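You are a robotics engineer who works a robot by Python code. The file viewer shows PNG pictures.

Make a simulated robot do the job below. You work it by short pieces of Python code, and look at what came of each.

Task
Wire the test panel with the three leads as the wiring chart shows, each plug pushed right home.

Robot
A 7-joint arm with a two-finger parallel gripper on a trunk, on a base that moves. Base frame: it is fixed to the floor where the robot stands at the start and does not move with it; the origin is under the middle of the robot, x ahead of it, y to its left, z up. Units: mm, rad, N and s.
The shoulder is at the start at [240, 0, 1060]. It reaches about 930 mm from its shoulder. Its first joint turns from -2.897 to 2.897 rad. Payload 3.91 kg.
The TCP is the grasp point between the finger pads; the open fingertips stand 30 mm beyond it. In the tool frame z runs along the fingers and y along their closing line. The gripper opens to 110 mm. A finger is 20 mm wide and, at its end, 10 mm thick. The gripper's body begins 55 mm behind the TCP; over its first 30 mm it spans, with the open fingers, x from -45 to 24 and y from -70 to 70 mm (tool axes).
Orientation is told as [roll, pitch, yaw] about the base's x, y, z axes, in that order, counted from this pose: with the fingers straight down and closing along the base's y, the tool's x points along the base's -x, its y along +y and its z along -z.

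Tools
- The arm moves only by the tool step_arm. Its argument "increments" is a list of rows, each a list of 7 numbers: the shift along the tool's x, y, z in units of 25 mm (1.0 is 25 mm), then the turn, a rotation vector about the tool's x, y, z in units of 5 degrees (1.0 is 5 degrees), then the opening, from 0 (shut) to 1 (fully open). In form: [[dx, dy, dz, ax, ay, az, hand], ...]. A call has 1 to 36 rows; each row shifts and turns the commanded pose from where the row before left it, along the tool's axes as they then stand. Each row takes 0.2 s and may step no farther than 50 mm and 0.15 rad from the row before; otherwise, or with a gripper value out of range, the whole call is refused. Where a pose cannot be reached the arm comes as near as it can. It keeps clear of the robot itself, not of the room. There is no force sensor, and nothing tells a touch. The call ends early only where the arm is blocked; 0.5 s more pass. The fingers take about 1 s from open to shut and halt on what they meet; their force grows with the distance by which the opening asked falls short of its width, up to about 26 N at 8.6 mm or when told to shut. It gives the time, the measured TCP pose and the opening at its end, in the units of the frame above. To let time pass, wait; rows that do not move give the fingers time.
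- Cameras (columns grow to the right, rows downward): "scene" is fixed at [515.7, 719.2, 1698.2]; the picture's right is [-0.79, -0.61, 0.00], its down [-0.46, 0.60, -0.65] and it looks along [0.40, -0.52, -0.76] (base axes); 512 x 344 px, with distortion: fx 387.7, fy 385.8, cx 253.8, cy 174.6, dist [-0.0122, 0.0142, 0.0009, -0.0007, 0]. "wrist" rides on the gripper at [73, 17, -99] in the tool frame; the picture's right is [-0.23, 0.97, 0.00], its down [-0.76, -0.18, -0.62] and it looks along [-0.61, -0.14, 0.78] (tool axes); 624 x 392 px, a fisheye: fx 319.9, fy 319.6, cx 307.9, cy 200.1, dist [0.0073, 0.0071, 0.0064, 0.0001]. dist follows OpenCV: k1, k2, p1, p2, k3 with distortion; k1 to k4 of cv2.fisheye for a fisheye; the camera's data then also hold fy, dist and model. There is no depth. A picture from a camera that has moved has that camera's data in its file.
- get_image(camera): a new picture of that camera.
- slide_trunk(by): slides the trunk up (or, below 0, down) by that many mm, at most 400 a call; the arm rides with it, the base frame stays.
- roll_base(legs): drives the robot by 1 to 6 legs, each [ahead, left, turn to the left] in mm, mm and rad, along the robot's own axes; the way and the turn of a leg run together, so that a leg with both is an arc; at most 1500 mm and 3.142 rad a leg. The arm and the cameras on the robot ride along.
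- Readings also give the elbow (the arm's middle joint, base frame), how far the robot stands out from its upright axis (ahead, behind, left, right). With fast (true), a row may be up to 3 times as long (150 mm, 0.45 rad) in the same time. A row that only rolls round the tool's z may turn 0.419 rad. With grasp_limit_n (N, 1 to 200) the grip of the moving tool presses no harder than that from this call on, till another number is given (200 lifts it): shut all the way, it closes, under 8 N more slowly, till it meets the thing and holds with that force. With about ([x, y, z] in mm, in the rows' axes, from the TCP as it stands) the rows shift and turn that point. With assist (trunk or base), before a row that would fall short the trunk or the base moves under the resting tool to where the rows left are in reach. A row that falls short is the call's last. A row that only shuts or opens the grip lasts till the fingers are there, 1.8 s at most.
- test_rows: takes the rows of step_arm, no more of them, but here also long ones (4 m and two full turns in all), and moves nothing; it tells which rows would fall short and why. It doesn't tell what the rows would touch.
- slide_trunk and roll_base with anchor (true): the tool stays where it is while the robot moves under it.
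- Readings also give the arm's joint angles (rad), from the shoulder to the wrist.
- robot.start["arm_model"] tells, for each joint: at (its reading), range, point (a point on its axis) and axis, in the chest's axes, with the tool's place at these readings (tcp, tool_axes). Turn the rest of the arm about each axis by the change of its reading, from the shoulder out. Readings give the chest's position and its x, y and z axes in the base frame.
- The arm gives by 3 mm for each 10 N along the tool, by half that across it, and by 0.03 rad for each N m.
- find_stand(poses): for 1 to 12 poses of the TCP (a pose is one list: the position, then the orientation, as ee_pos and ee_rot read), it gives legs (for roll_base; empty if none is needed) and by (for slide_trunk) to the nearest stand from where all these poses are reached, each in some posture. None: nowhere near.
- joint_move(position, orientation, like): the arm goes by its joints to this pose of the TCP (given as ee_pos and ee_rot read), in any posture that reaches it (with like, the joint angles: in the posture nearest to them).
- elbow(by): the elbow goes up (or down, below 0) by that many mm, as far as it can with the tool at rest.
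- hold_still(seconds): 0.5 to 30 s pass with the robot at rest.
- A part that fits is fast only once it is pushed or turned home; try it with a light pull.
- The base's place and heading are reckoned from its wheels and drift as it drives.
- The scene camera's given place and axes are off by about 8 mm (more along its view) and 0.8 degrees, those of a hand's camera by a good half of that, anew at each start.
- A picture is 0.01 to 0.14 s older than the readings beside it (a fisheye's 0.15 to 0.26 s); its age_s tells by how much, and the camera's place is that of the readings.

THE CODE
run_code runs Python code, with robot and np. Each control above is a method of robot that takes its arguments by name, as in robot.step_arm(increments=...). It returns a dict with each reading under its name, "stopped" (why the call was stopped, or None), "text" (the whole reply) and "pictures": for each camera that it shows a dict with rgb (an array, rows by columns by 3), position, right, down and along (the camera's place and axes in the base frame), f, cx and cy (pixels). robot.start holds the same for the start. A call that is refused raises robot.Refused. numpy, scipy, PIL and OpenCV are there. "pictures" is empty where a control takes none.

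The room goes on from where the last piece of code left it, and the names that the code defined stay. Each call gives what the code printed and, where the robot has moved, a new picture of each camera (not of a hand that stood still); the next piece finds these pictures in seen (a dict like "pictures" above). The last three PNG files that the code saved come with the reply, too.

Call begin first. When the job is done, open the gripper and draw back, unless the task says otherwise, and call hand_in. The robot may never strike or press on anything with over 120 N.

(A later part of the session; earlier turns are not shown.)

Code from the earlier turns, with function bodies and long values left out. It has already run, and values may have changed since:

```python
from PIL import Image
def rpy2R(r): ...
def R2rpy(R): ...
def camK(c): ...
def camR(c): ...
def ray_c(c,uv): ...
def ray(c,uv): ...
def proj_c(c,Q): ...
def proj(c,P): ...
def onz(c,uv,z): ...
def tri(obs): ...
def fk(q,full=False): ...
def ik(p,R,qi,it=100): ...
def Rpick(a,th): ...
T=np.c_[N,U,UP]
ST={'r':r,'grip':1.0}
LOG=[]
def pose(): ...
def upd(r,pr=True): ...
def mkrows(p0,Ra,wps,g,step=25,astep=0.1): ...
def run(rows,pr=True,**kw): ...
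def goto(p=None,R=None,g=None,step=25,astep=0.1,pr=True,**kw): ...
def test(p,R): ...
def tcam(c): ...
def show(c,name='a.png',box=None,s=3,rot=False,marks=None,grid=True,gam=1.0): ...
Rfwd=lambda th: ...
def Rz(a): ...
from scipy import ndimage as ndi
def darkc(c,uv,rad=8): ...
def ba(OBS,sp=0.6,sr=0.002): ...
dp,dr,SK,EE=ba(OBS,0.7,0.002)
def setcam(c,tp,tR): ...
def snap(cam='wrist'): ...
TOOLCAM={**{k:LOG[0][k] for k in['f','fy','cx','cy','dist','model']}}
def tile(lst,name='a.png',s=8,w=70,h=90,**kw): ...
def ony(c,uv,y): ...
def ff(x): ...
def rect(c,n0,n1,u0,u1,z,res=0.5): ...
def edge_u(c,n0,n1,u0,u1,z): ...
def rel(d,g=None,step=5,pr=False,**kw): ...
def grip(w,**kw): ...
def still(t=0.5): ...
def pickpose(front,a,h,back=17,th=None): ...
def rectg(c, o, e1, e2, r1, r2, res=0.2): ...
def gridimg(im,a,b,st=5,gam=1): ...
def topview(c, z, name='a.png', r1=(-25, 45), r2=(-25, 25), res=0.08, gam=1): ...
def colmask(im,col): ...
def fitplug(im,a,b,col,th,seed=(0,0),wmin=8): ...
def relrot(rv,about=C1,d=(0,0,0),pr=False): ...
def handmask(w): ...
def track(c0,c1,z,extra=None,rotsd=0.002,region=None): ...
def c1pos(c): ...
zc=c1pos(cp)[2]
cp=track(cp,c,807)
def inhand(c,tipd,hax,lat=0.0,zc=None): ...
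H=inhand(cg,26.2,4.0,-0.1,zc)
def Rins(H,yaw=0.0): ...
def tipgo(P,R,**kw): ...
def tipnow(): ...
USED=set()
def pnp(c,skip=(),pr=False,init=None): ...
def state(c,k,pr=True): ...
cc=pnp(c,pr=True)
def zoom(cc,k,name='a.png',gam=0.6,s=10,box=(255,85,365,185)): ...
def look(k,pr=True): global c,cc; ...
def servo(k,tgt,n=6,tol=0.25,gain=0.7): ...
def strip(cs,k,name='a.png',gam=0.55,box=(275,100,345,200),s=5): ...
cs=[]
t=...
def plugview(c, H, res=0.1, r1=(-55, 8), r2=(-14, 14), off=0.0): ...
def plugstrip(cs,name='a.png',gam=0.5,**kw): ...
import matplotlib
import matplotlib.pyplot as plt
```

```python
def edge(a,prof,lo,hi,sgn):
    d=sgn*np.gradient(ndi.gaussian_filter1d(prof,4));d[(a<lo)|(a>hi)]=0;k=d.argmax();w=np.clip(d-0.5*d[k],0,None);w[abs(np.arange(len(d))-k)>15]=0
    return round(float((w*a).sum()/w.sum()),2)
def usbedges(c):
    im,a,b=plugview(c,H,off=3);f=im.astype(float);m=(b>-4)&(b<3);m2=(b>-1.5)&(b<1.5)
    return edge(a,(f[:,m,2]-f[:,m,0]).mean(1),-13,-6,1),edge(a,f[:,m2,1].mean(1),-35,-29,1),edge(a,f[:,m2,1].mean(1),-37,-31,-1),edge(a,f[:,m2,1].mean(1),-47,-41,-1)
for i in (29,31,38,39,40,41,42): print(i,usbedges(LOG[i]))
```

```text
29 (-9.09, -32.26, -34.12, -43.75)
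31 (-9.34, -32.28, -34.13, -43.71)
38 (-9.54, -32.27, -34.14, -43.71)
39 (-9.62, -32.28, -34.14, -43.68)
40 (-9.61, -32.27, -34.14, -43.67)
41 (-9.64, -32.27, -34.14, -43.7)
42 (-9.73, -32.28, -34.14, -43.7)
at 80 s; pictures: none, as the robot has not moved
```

```python
cs=[]
for i in range(2):
    rel([0,0,-1.5]);t,a,yaw=look('DATA');cs.append(cc);print(usbedges(cc))
plugstrip([LOG[42]]+cs,res=0.07,off=3,r1=(-45,12),r2=(-14,14))
```

```text
id 43 tip-socket [-0.198 -0.177 -1.716] axis [ 0.005  0.    -1.   ] yaw 0.0042
(-9.61, -32.29, -34.14, -43.66)
id 44 tip-socket [-0.27  -0.179 -2.857] axis [ 0.009  0.    -1.   ] yaw 0.0032
(-9.72, -32.27, -34.15, -43.68)
at 82 s; pictures: scene, wrist, a.png
```

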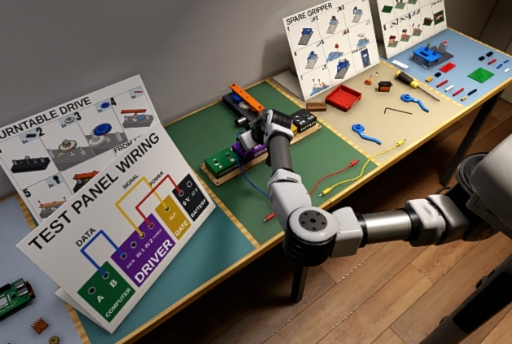

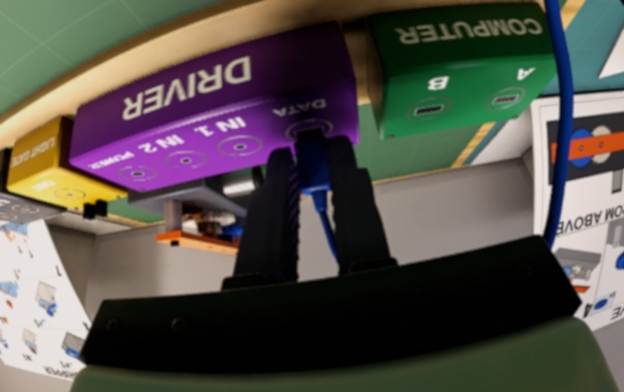

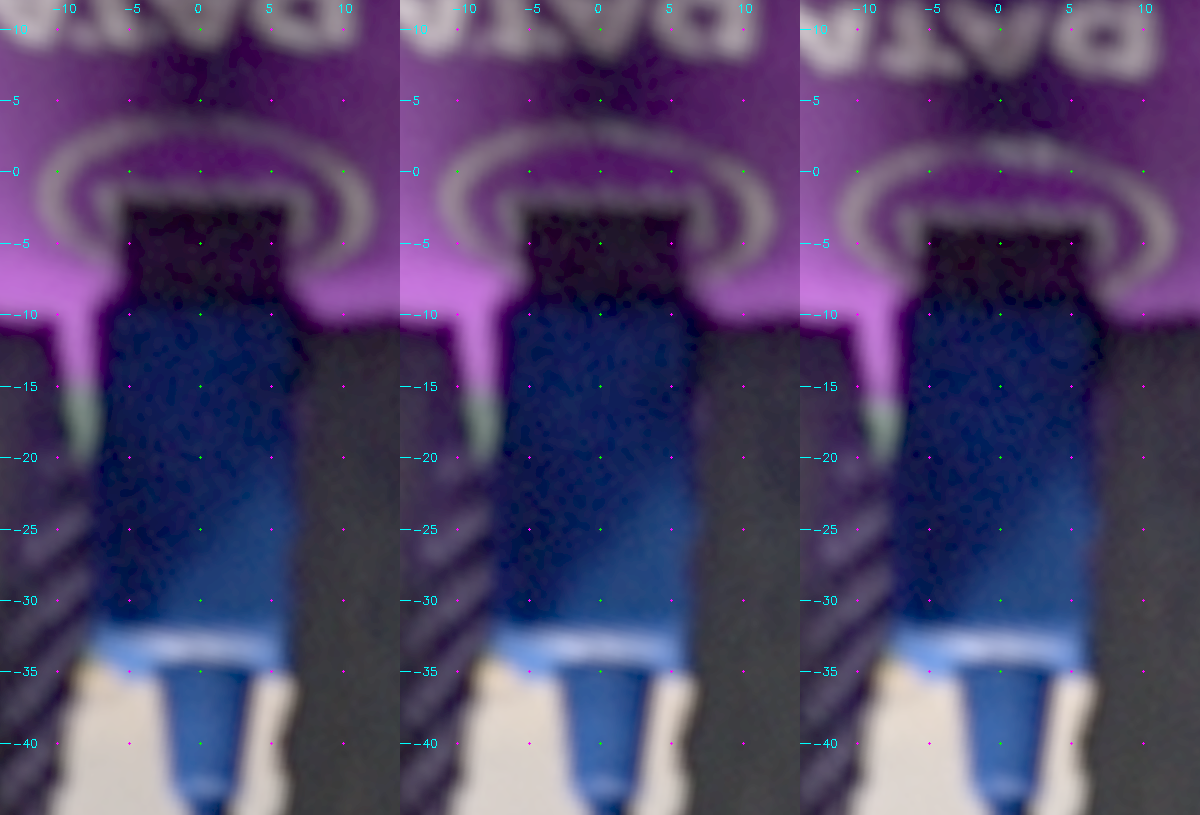

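```python
cs=[];zcmd=-6.2
for i in range(6):
    rel([0,0,-1.5]);zcmd-=1.5;t,a,yaw=look('DATA');cs.append(cc);print('  over',round(t[2]-zcmd,1),usbedges(cc))
    if t[2]-zcmd>6.5: break
plugstrip(cs[-4:],res=0.08,off=3,r1=(-45,12),r2=(-14,14))
```

```text
id 45 tip-socket [-0.34  -0.196 -3.159] axis [ 0.008 -0.001 -1.   ] yaw 0.0032
  over 4.5 (-9.78, -32.28, -34.15, -43.7)
id 46 tip-socket [-0.221 -0.145 -3.791] axis [ 0.011 -0.002 -1.   ] yaw 0.0016
  over 5.4 (-9.9, -32.29, -34.17, -43.69)
id 47 tip-socket [-0.27  -0.176 -6.884] axis [ 0.007  0.001 -1.   ] yaw 0.0049
  over 3.8 (-10.04, -32.27, -34.16, -43.68)
id 48 tip-socket [-0.242 -0.133 -8.088] axis [ 0.007 -0.001 -1.   ] yaw 0.0031
  over 4.1 (-10.39, -32.29, -34.16, -43.72)
id 49 tip-socket [-0.152 -0.154 -8.137] axis [ 0.01 -0.   -1.  ] yaw 0.0025
  over 5.6 (-10.64, -32.3, -34.18, -43.72)
id 50 tip-socket [-0.385 -0.144 -8.09 ] axis [ 0.014  0.002 -1.   ] yaw 0.0045
  over 7.1 (-10.72, -32.3, -34.18, -43.73)
at 87 s; pictures: scene, wrist, a.png
```

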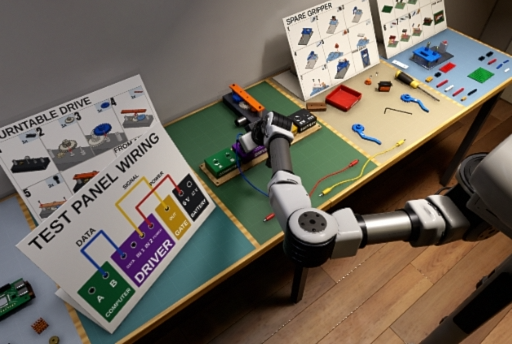

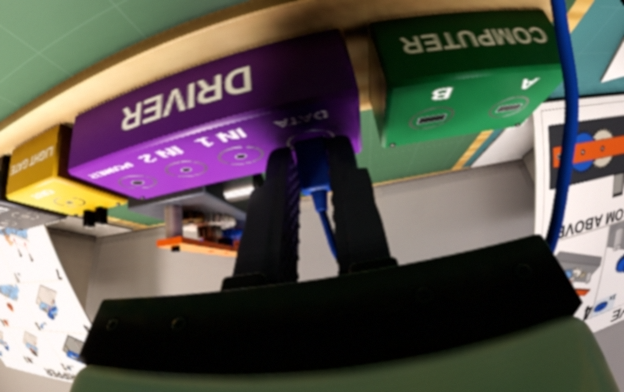

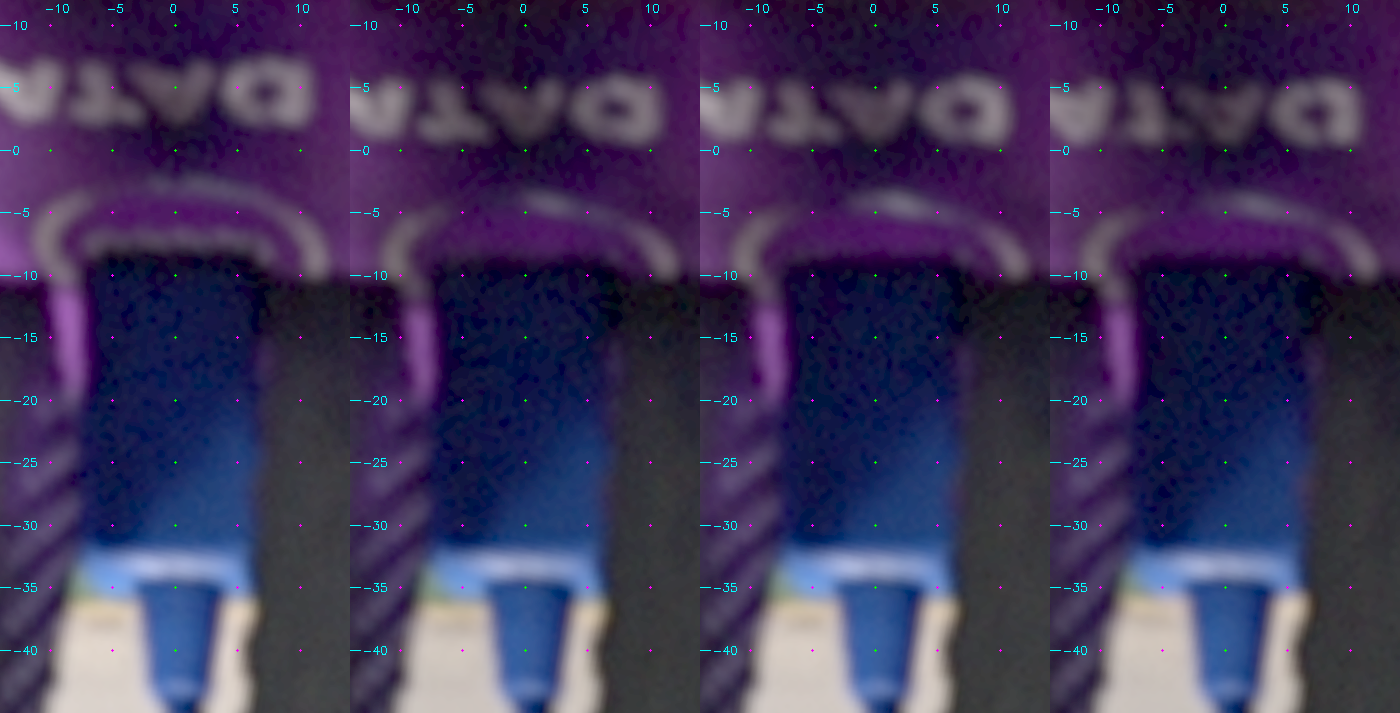

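```python
rel([0,0,7.0],step=2);look('DATA')
rel([0,0,1.5],step=2);look('DATA')
rel([0,0,-7.5],step=2);look('DATA')
rel([0,0,5.5],step=2);look('DATA')
grip(27);still();c=snap();USED.add('DATA')
plugstrip([c],res=0.08,off=3,r1=(-45,12),r2=(-20,20))
```

```text
id 51 tip-socket [-0.138 -0.127 -8.176] axis [-0.006 -0.002 -1.   ] yaw 0.0022
id 52 tip-socket [-0.215 -0.148 -8.142] axis [-0.006 -0.    -1.   ] yaw 0.0043
id 53 tip-socket [-0.244 -0.127 -8.13 ] axis [ 0.003  0.002 -1.   ] yaw 0.0038
id 54 tip-socket [-0.15  -0.151 -8.176] axis [-0.005  0.001 -1.   ] yaw 0.0039
t 93.3 p [979.078 354.334 879.5  ] z [ 0.612  0.01  -0.791] x [-0.79  -0.014 -0.612] w 26.9 q [-1.237  1.66   1.665  1.859  1.97   0.949  2.337] stop None
at 94 s; pictures: scene, wrist, a.png
```

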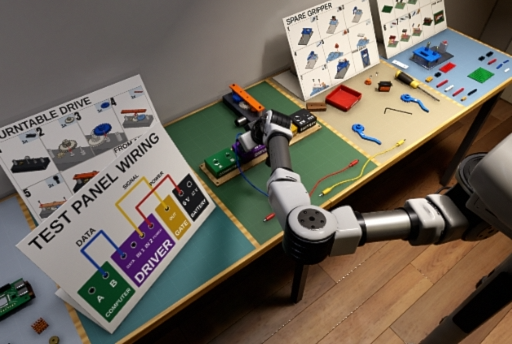

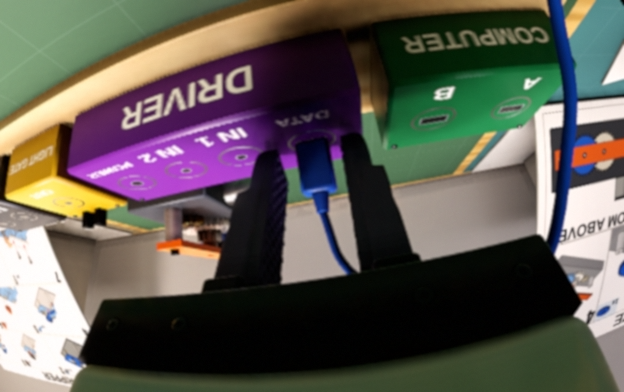

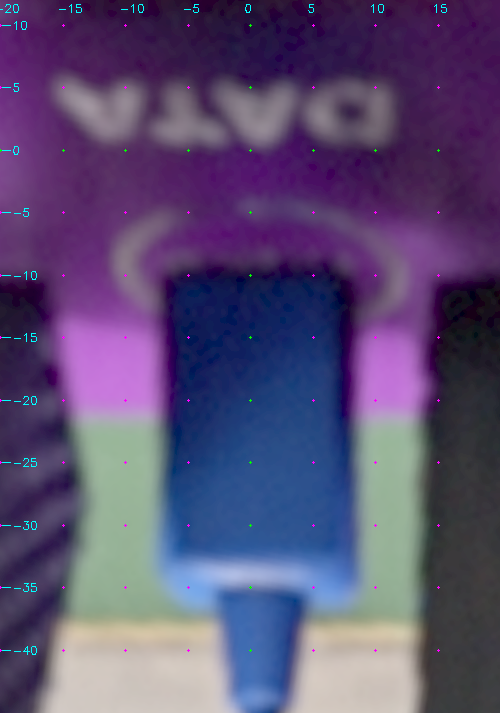

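```python
rel([-30,0,8],step=8);rel([-25,-30,10],step=8);still();c=snap();show(c,'a.png',s=2,rot=True)
sc=snap('scene');show(sc,'b.png',box=(150,80,400,260),s=5)
```

```text
at 97 s; pictures: scene, wrist, a.png, b.png
```

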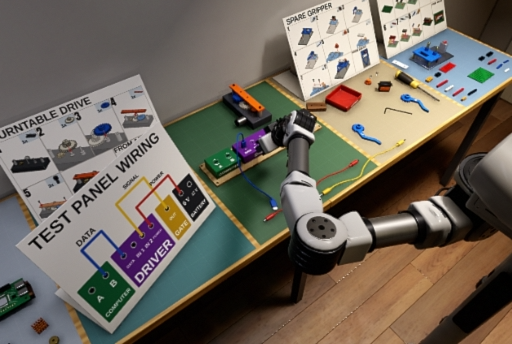

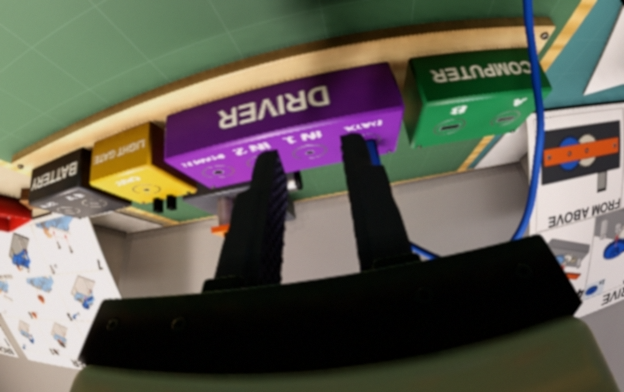

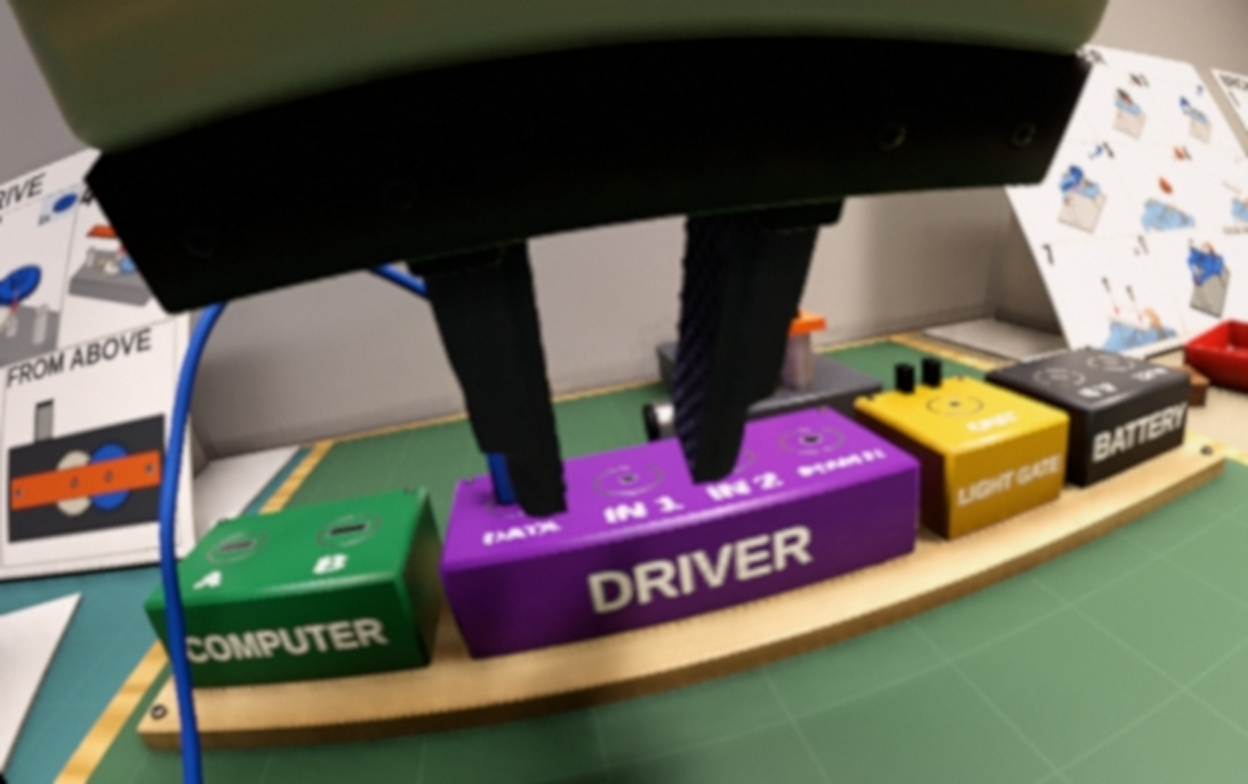

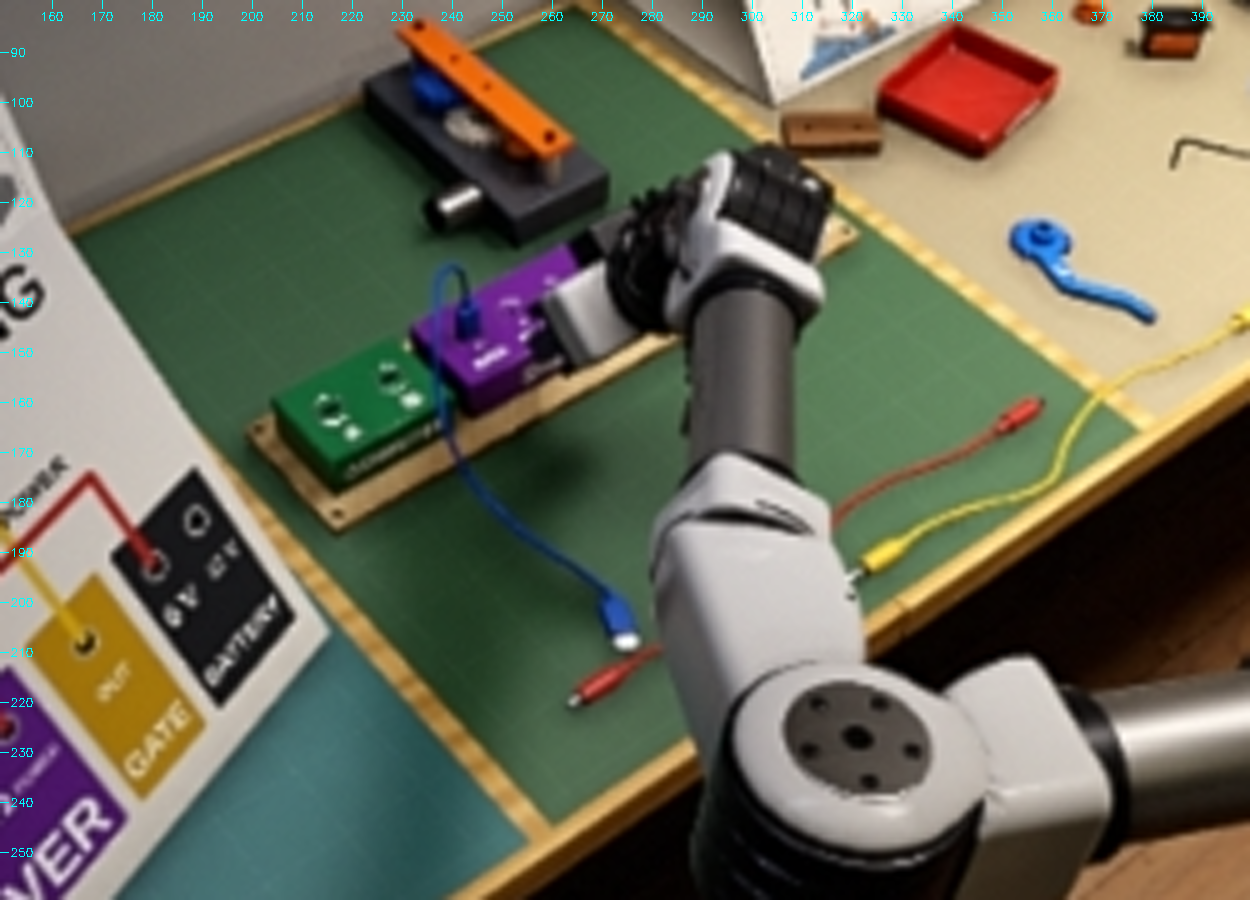

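```python
rel([-50,-10,50],step=15)
test([790,380,930],Rpick([-1,0.1],0.5))
goto([810,350,960],Rfwd(0.1));goto([790,385,900],Rpick([-1,0.1],0.45),g=40/110);still();c=snap();print(c['id']);show(c,'a.png',s=2)
```

```text
every row is in reach
t 100.3 p [808.741 349.435 959.2  ] z [ 0.095 -0.002 -0.995] x [-0.995  0.003 -0.095] w 26.9 q [-1.412  1.89   1.478  2.037  1.3    1.429  2.51 ] stop None
t 102.1 p [790.722 384.738 901.9  ] z [-0.425  0.043 -0.904] x [-0.9    0.086  0.427] w 39.9 q [-1.196  1.836  1.731  1.74   1.162  1.78   2.742] stop None
58
at 103 s; pictures: scene, wrist, a.png
```

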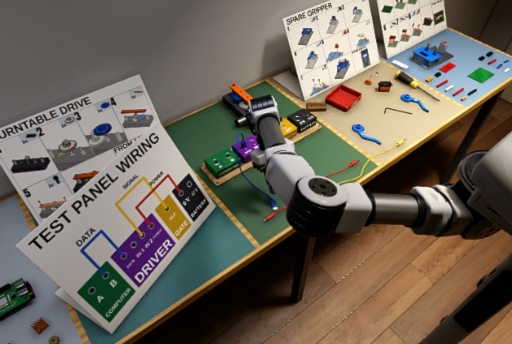

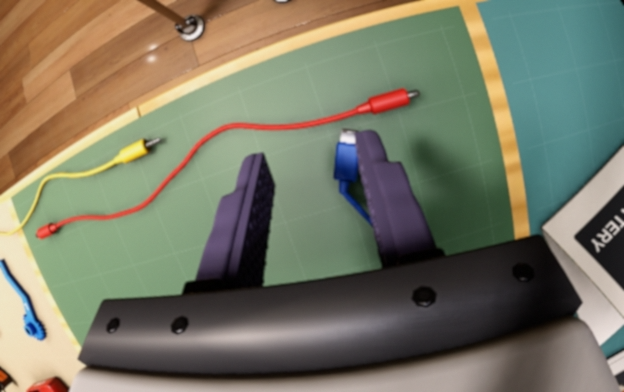

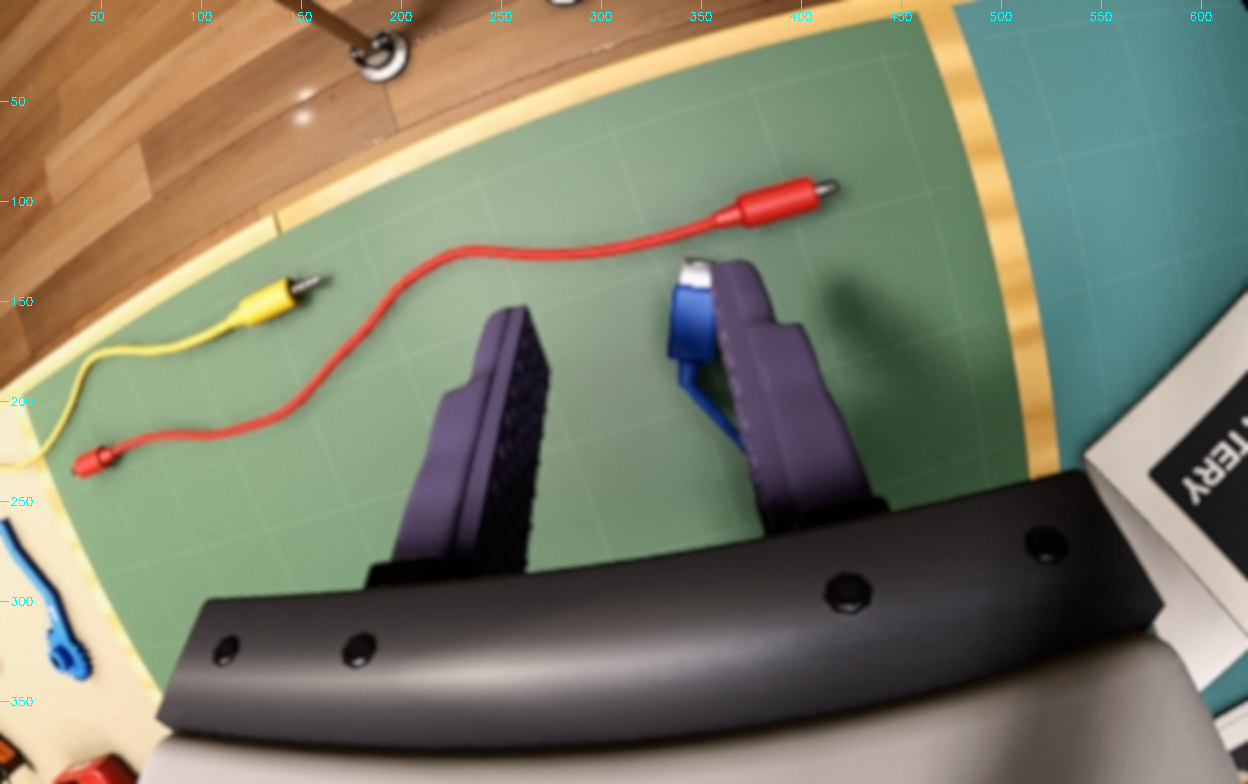

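```python
P=onz(c,[(347.5,143.5),(344,180)],808);a=P[0]-P[1];print(P,np.degrees(np.arctan2(a[1],a[0])))
p,R=pickpose(P[0],a,25,th=0.75)
test(p,R);test(p-[0,0,25],R)
ch=T.T@np.array(ST['r']['chest position']);print(ch)
for d in [(0,0,0),(0,100,0),(0,150,0),(0,100,80),(50,150,0)]:
    q,e,pts=ik(p-[0,0,25]-ch-d,R,ST['r']['joint angles']);print(d,q,e,pts[3]+ch+d)
    q,e,pts=ik(np.array([980,417,880])-ch-d,Rfwd(0.82),q);print('   ins',q,e,pts[3]+ch+d)
```

```text
[[780.605 405.413 808.   ]
 [803.584 396.047 808.   ]] 157.82640267561706
every row is in reach
every row is in reach
[ 290.693  201.341 1061.5  ]
(0, 0, 0) [-0.954  1.712  1.941  1.519  1.312  1.958  3.002] 5.614650996907161 [ 624.623  474.638 1099.498]
   ins [-1.362  1.662  1.748  1.844  2.076  0.689  2.369] 1.9900555490668245e-13 [ 498.984  545.467 1088.118]
(0, 100, 0) [-0.81   1.721  1.938  1.588  1.177  1.917  2.809] 3.536869399141061e-13 [ 661.379  537.77  1102.591]
   ins [-1.237  1.598  1.699  1.972  2.275  0.895  2.122] 1.9669550640085127e-13 [ 541.607  630.06  1066.663]
(0, 150, 0) [-0.726  1.708  1.923  1.594  1.126  1.906  2.713] 3.1623774485590214e-13 [ 680.62   564.476 1098.572]
   ins [-1.147  1.589  1.693  2.007  2.335  0.984  2.011] 3.3927706645052056e-13 [ 570.626  665.153 1063.589]
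(0, 100, 80) [-0.773  1.587  2.017  1.512  1.288  1.84   2.826] 1.0692901083201081e-13 [ 670.859  529.982 1132.113]
   ins [-1.225  1.462  1.814  1.921  2.468  0.844  2.079] 3.461780208380294e-13 [ 543.962  625.512 1093.752]
(50, 150, 0) [-0.822  1.721  1.91   1.794  1.115  1.861  2.611] 2.7973583417334443e-13 [ 708.677  590.636 1103.698]
   ins [-1.252  1.569  1.689  2.174  2.382  1.044  1.973] 4.2125624200141765e-13 [ 586.898  682.186 1056.614]
at 103 s; pictures: scene, wrist
```

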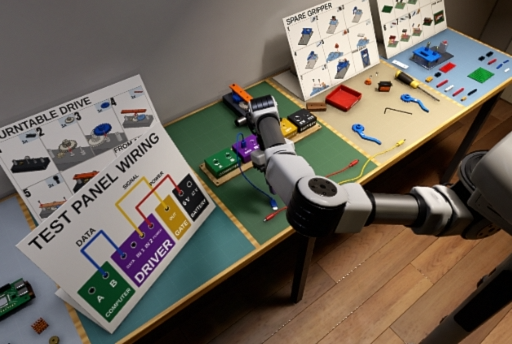

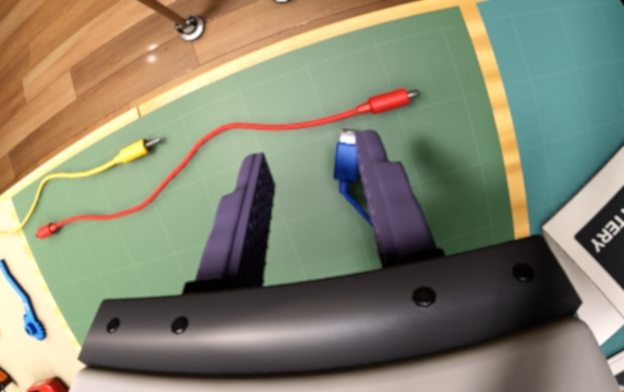

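```python
rel([-10,-20,50],step=15)
upd(robot.roll_base(legs=[[10,100,0]],anchor=True));print(ST['r']['text'])
upd(robot.slide_trunk(by=40,anchor=True));print(ST['r']['text'])
```

```text
t 106.7 p [781.051 365.116 949.6  ] z [-0.426  0.041 -0.904] x [-0.9    0.088  0.428] w 39.9 q [-1.079  1.925  1.627  1.897  0.972  1.754  2.456] stop None
time_s: 106.7
ee_pos: [851.4, 135.9, 949.6]
ee_rot: [0.0, 0.442, -0.376]
gripper_width: 39.9
joint angles: [-1.079, 1.925, 1.627, 1.897, 0.972, 1.754, 2.456]
elbow: [729.9, 401.3, 1180.9]
trunk travel left (down, up): [-574.0, 108.0]
robot x, y, heading: [235.2, 246.4, -0.277]
stands out: [770.0, 340.0, 359.0, 340.0]
chest position: [372.7, 208.1, 1059.8]
chest axes: [[0.9616, -0.2744, 0.0], [0.2744, 0.9616, -0.0002], [0.0, 0.0002, 1.0]]
t 108.0 p [781.203 364.951 949.4  ] z [-0.427  0.042 -0.903] x [-0.899  0.087  0.429] w 39.9 q [-1.065  1.878  1.691  1.913  1.035  1.702  2.45 ] stop None
time_s: 108.0
ee_pos: [851.5, 135.7, 949.4]
ee_rot: [0.0, 0.443, -0.376]
gripper_width: 39.9
joint angles: [-1.065, 1.878, 1.691, 1.913, 1.035, 1.702, 2.45]
elbow: [737.5, 403.3, 1201.0]
trunk travel left (down, up): [-614.0, 68.0]
robot x, y, heading: [235.2, 246.6, -0.277]
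stands out: [770.0, 340.0, 361.0, 340.0]
chest position: [372.0, 208.4, 1097.0]
chest axes: [[0.9616, -0.2744, 0.0], [0.2744, 0.9616, 0.0], [0.0, 0.0, 1.0]]
at 108 s; pictures: scene, wrist
```

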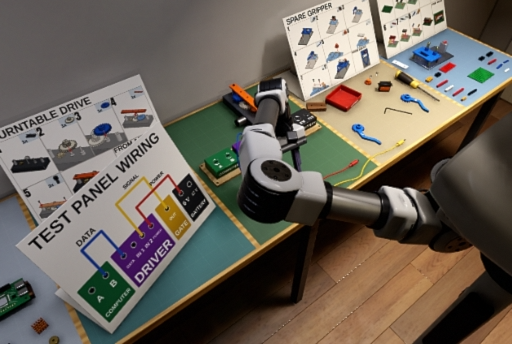

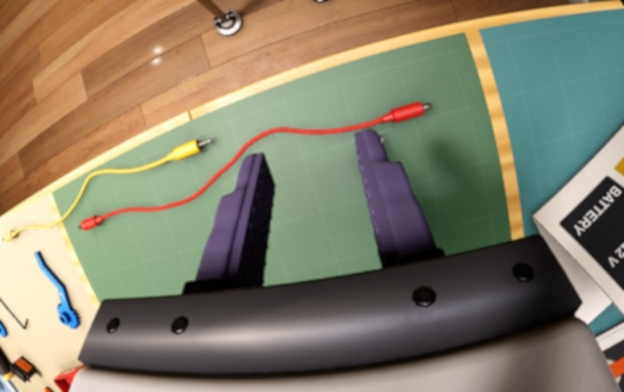

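```python
goto(p+[0,0,35],R,step=15);goto(p,R,step=10);still();c=snap();print(c['id'],p)
v=topview(c,807);print(v[6],fitplug(*v[:3],'b',0.2))
sc=snap('scene');show(sc,'b.png',box=(150,80,400,260),s=5)
```

```text
t 109.4 p [808.641 392.992 889.   ] z [-0.636  0.256 -0.728] x [-0.673  0.276  0.686] w 39.9 q [-0.82   1.798  1.953  1.639  1.107  1.899  2.806] stop None
t 111.2 p [808.667 395.808 855.4  ] z [-0.624  0.263 -0.736] x [-0.682  0.276  0.677] w 39.9 q [-0.81   1.745  1.99   1.625  1.162  1.854  2.803] stop None
59 [808.645 393.067 854.003]
25.94328496667879 {'front': array([17.819, -0.35 ]), 'cen': array([ 3.238, -0.676]), 'ang': np.float64(1.2810297411469656), 'L': np.float64(31.463832425143774), 'W': np.float64(17.08159999999927)}
at 112 s; pictures: scene, wrist, a.png, b.png
```

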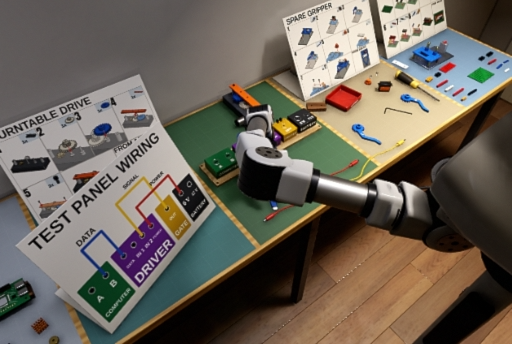

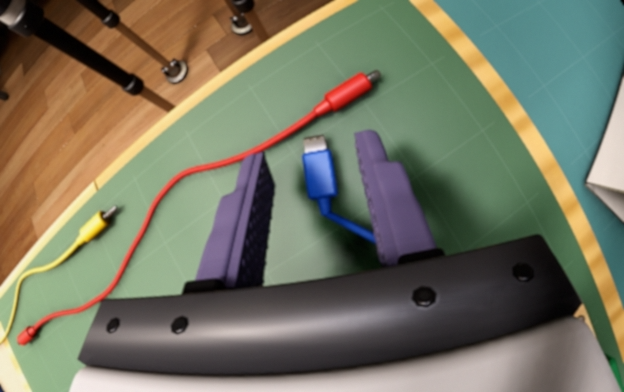

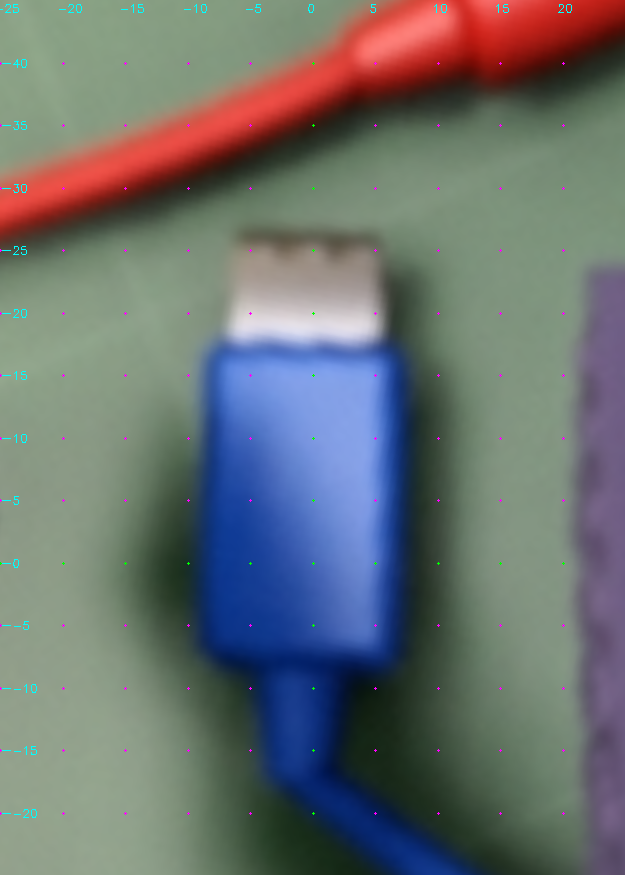

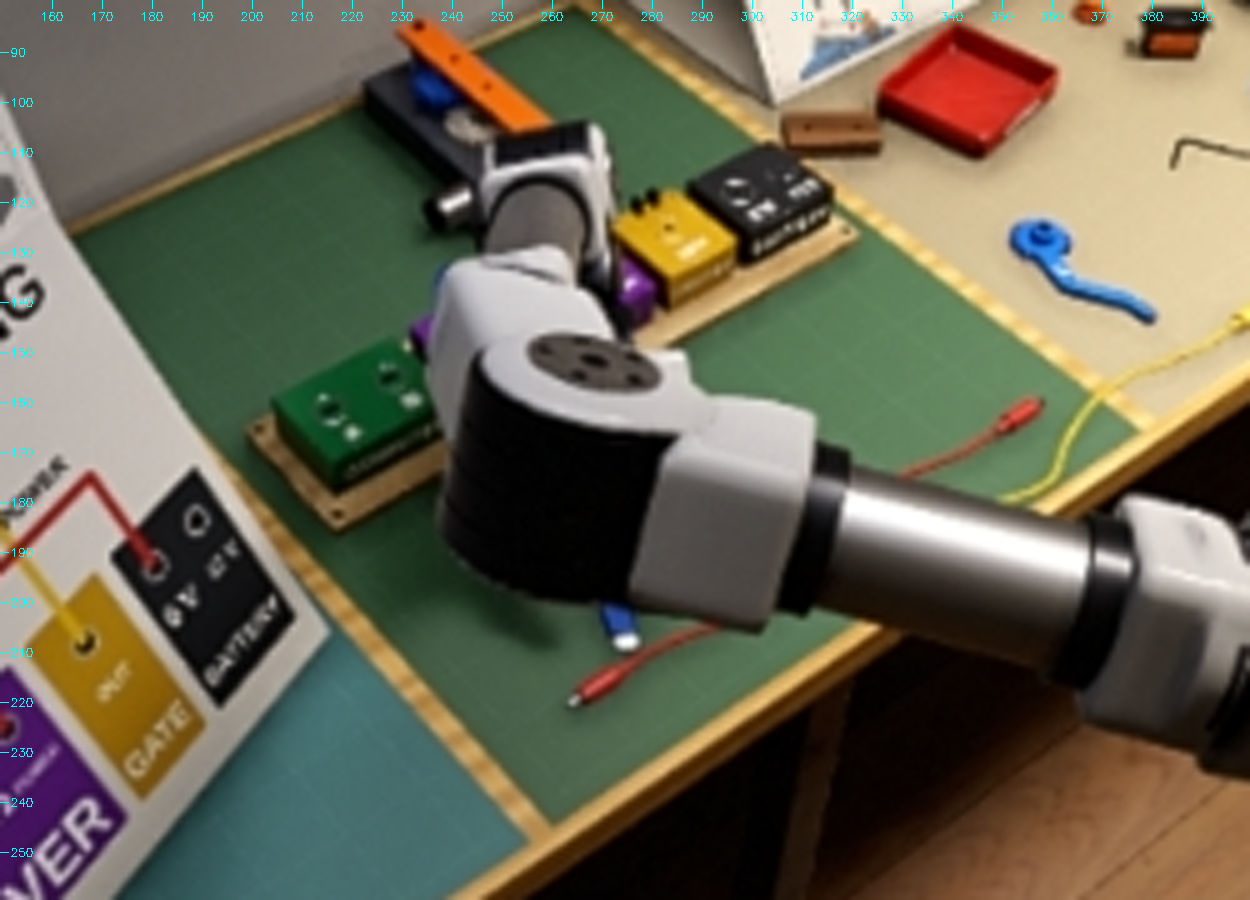

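```python
COLTH={'b':0.2,'r':0.35,'y':0.35}
def align(col,back,dz,zp=807,wmin=8,rot=True):
    still();c=snap();v=topview(c,zp,None);fp=fitplug(*v[:3],col,COLTH[col],wmin=wmin);print('h',round(v[6],1),fp)
    an=np.radians(fp['ang']);d=np.array([np.cos(an),np.sin(an)]);o=fp['front']-back*d
    relrot([0,0,-an if rot else 0],d=o[0]*v[4]+o[1]*v[5]+np.array([0,0,dz(v[6])]))
def touch(nmax=8):
    global cp,zc
    still();cp=snap();z0=c1pos(cp)[2];zcmd=z0;zs=[z0]
    for i in range(nmax):
        rel([0,0,-1.3]);zcmd-=1.3;still();c=snap();cp=track(cp,c,807);z=c1pos(cp)[2];zs.append(z)
        print(' read %.1f vis %.2f lag %.1f'%(c1pos(c)[2],z,z-zcmd),cp['fit'])
        if z-zcmd>1.2 and len(zs)>2 and zs[-3]-z<0.35: break
    zc=z;rel([0,0,z-zcmd+0.3]);still();c=snap();cp=track(cp,c,807);print('eased',c1pos(cp)[2]-zc)
align('b',18.5,lambda h:12-h)
align('b',18.5,lambda h:4-h)
touch()
v=topview(cp,zc+5);print(fitplug(*v[:3],'b',0.2))
```

```text
h 26.0 {'front': array([17.826, -0.292]), 'cen': array([ 3.245, -0.654]), 'ang': np.float64(1.4227428224212855), 'L': np.float64(31.39005851103772), 'W': np.float64(17.084799999999273)}
h 11.6 {'front': array([17.642,  0.094]), 'cen': array([2.927, 0.103]), 'ang': np.float64(-0.03403457837859287), 'L': np.float64(32.24232285242306), 'W': np.float64(17.255999999999265)}
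 read 805.1 vis 804.78 lag 0.4 (75, 0.073)
 read 802.2 vis 802.80 lag -0.3 (84, 0.102)
 read 803.1 vis 801.98 lag 0.2 (88, 0.141)
 read 803.0 vis 801.95 lag 1.4 (85, 0.063)
 read 802.2 vis 801.92 lag 2.7 (92, 0.062)
eased 0.0900371564436
{'front': array([19.075,  0.59 ]), 'cen': array([3.885, 0.467]), 'ang': np.float64(0.46514043269315275), 'L': np.float64(33.43435190288891), 'W': np.float64(17.10399999999927)}
at 121 s; pictures: scene, wrist, a.png
```

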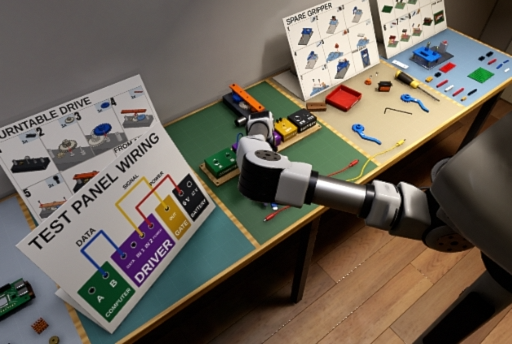

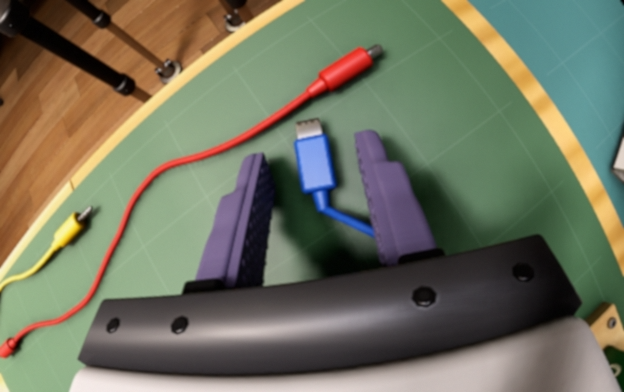

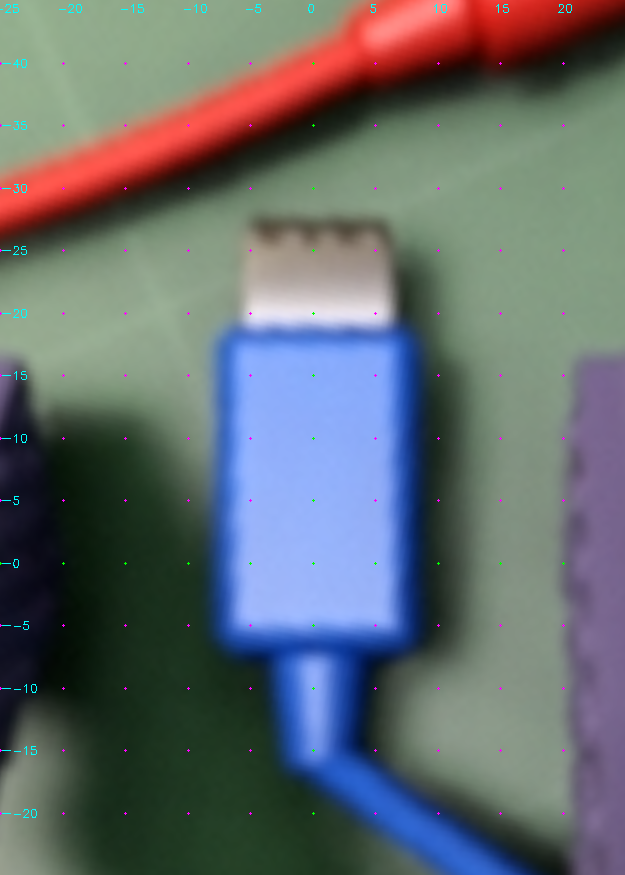

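```python
grip(21);grip(0);still();c=snap();cg=track(cp,c,807);print(c['id'],c1pos(cg)-[0,0,zc],c['w'])
v=topview(cg,zc+6.2,'a.png')
rel([0,0,10],step=3);rel([10,0,60],step=10);still();c=snap();print(c['id'],c['w'])
show(c,'b.png',s=2)
```

```text
t 121.5 p [809.219 392.429 829.5  ] z [-0.619  0.272 -0.736] x [-0.678  0.287  0.677] w 21.0 q [-0.791  1.703  2.018  1.611  1.204  1.829  2.813] stop None
t 122.3 p [809.219 392.429 829.6  ] z [-0.62   0.271 -0.736] x [-0.678  0.287  0.677] w 14.8 q [-0.791  1.703  2.018  1.611  1.204  1.829  2.813] stop None
70 [796.607 398.652   0.328] 14.8
71 14.8
at 126 s; pictures: scene, wrist, a.png, b.png
```

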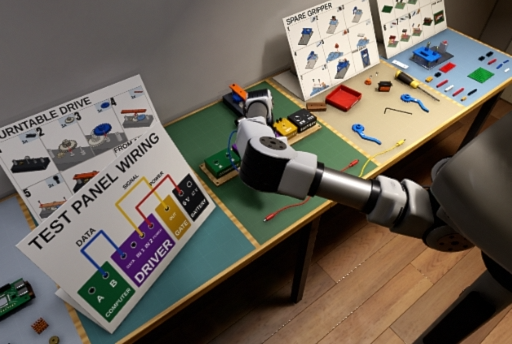

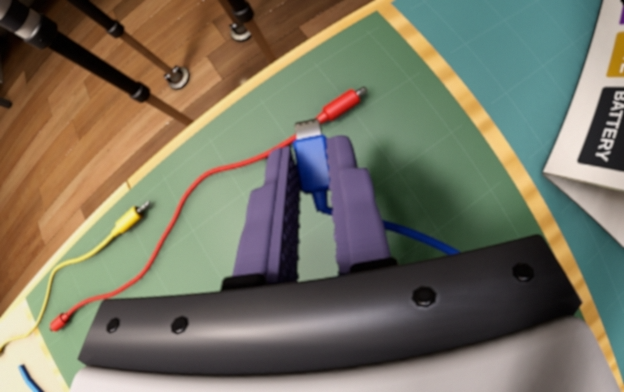

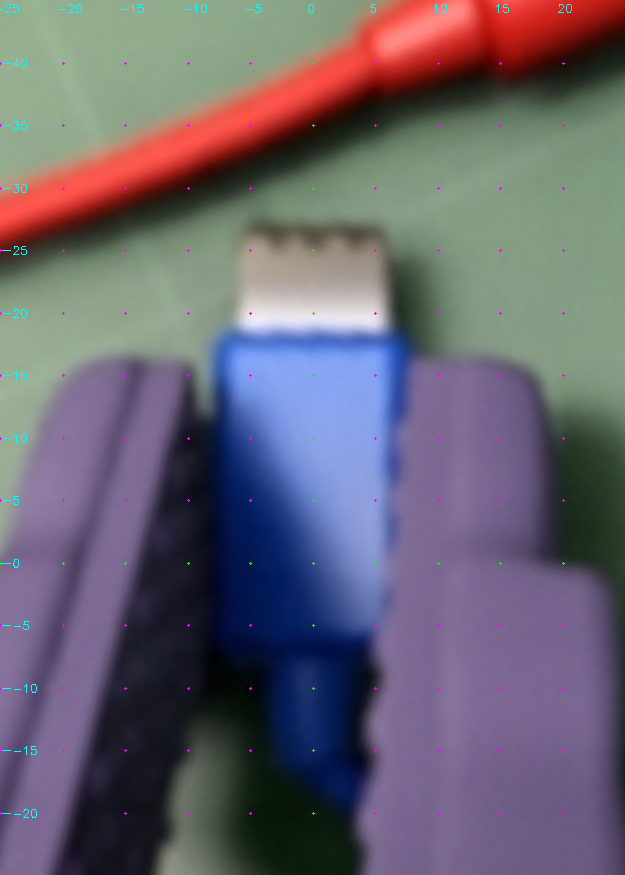

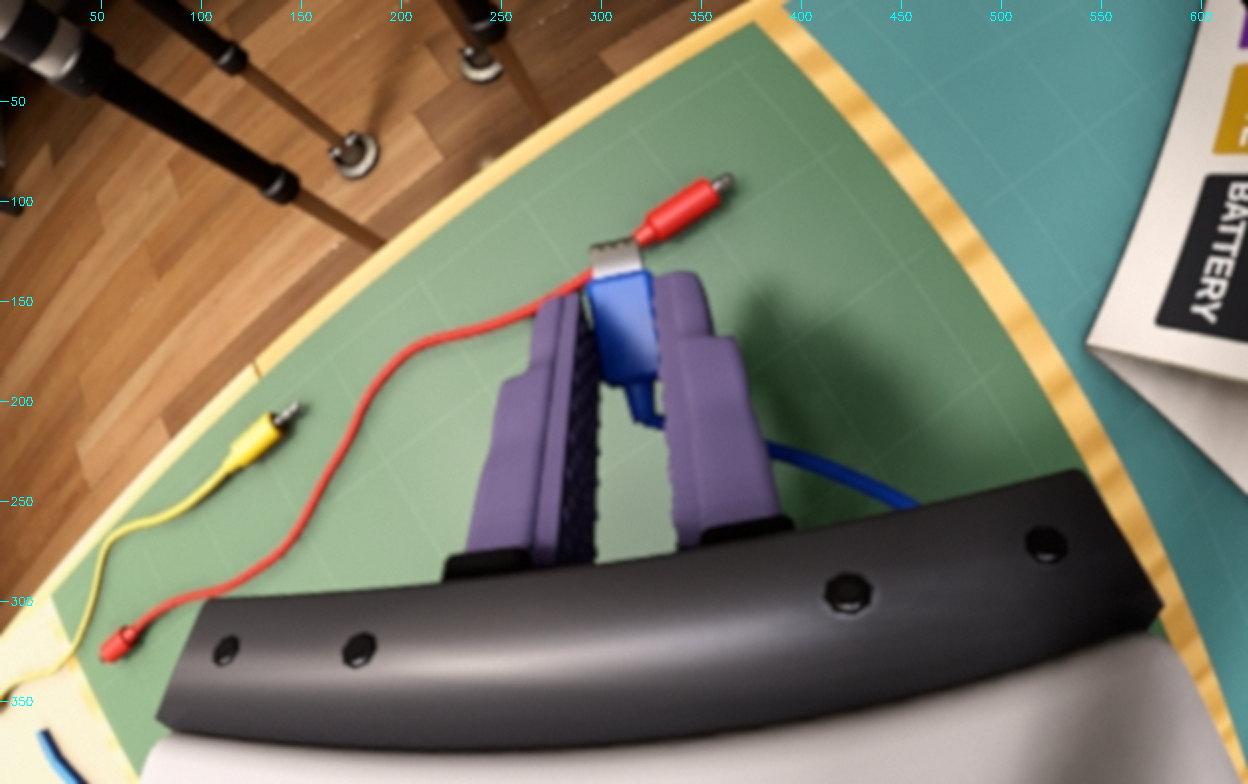

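```python
H=inhand(cg,26.5,4.0,-0.1,zc);print(H);Ri=Rins(H);REF=cg
tipgo([830,405,890],Rz(-0.15)@Rfwd(0.05),step=12,astep=0.07)
tipgo([915,415,885],Ri,step=12,astep=0.07);still();c=snap();show(c,'a.png',s=2,rot=True)
sc=snap('scene');show(sc,'b.png',box=(150,80,400,260),s=5)
```

```text
{'tip': array([13.675,  0.777, 44.159]), 'a': array([ 0.735, -0.   ,  0.678]), 'up': array([ 0.678,  0.007, -0.735])}
t 129.0 p [842.111 400.707 934.6  ] z [ 0.048 -0.013 -0.999] x [-0.986  0.157 -0.049] w 14.8 q [-1.237  1.829  1.625  2.009  1.381  1.372  2.545] stop None
t 131.7 p [892.237 416.003 923.8  ] z [ 0.736  0.016 -0.677] x [-0.677 -0.013 -0.736] w 14.8 q [-1.443  1.621  1.7    2.293  2.363  0.981  1.991] stop None
at 132 s; pictures: scene, wrist, a.png, b.png
```

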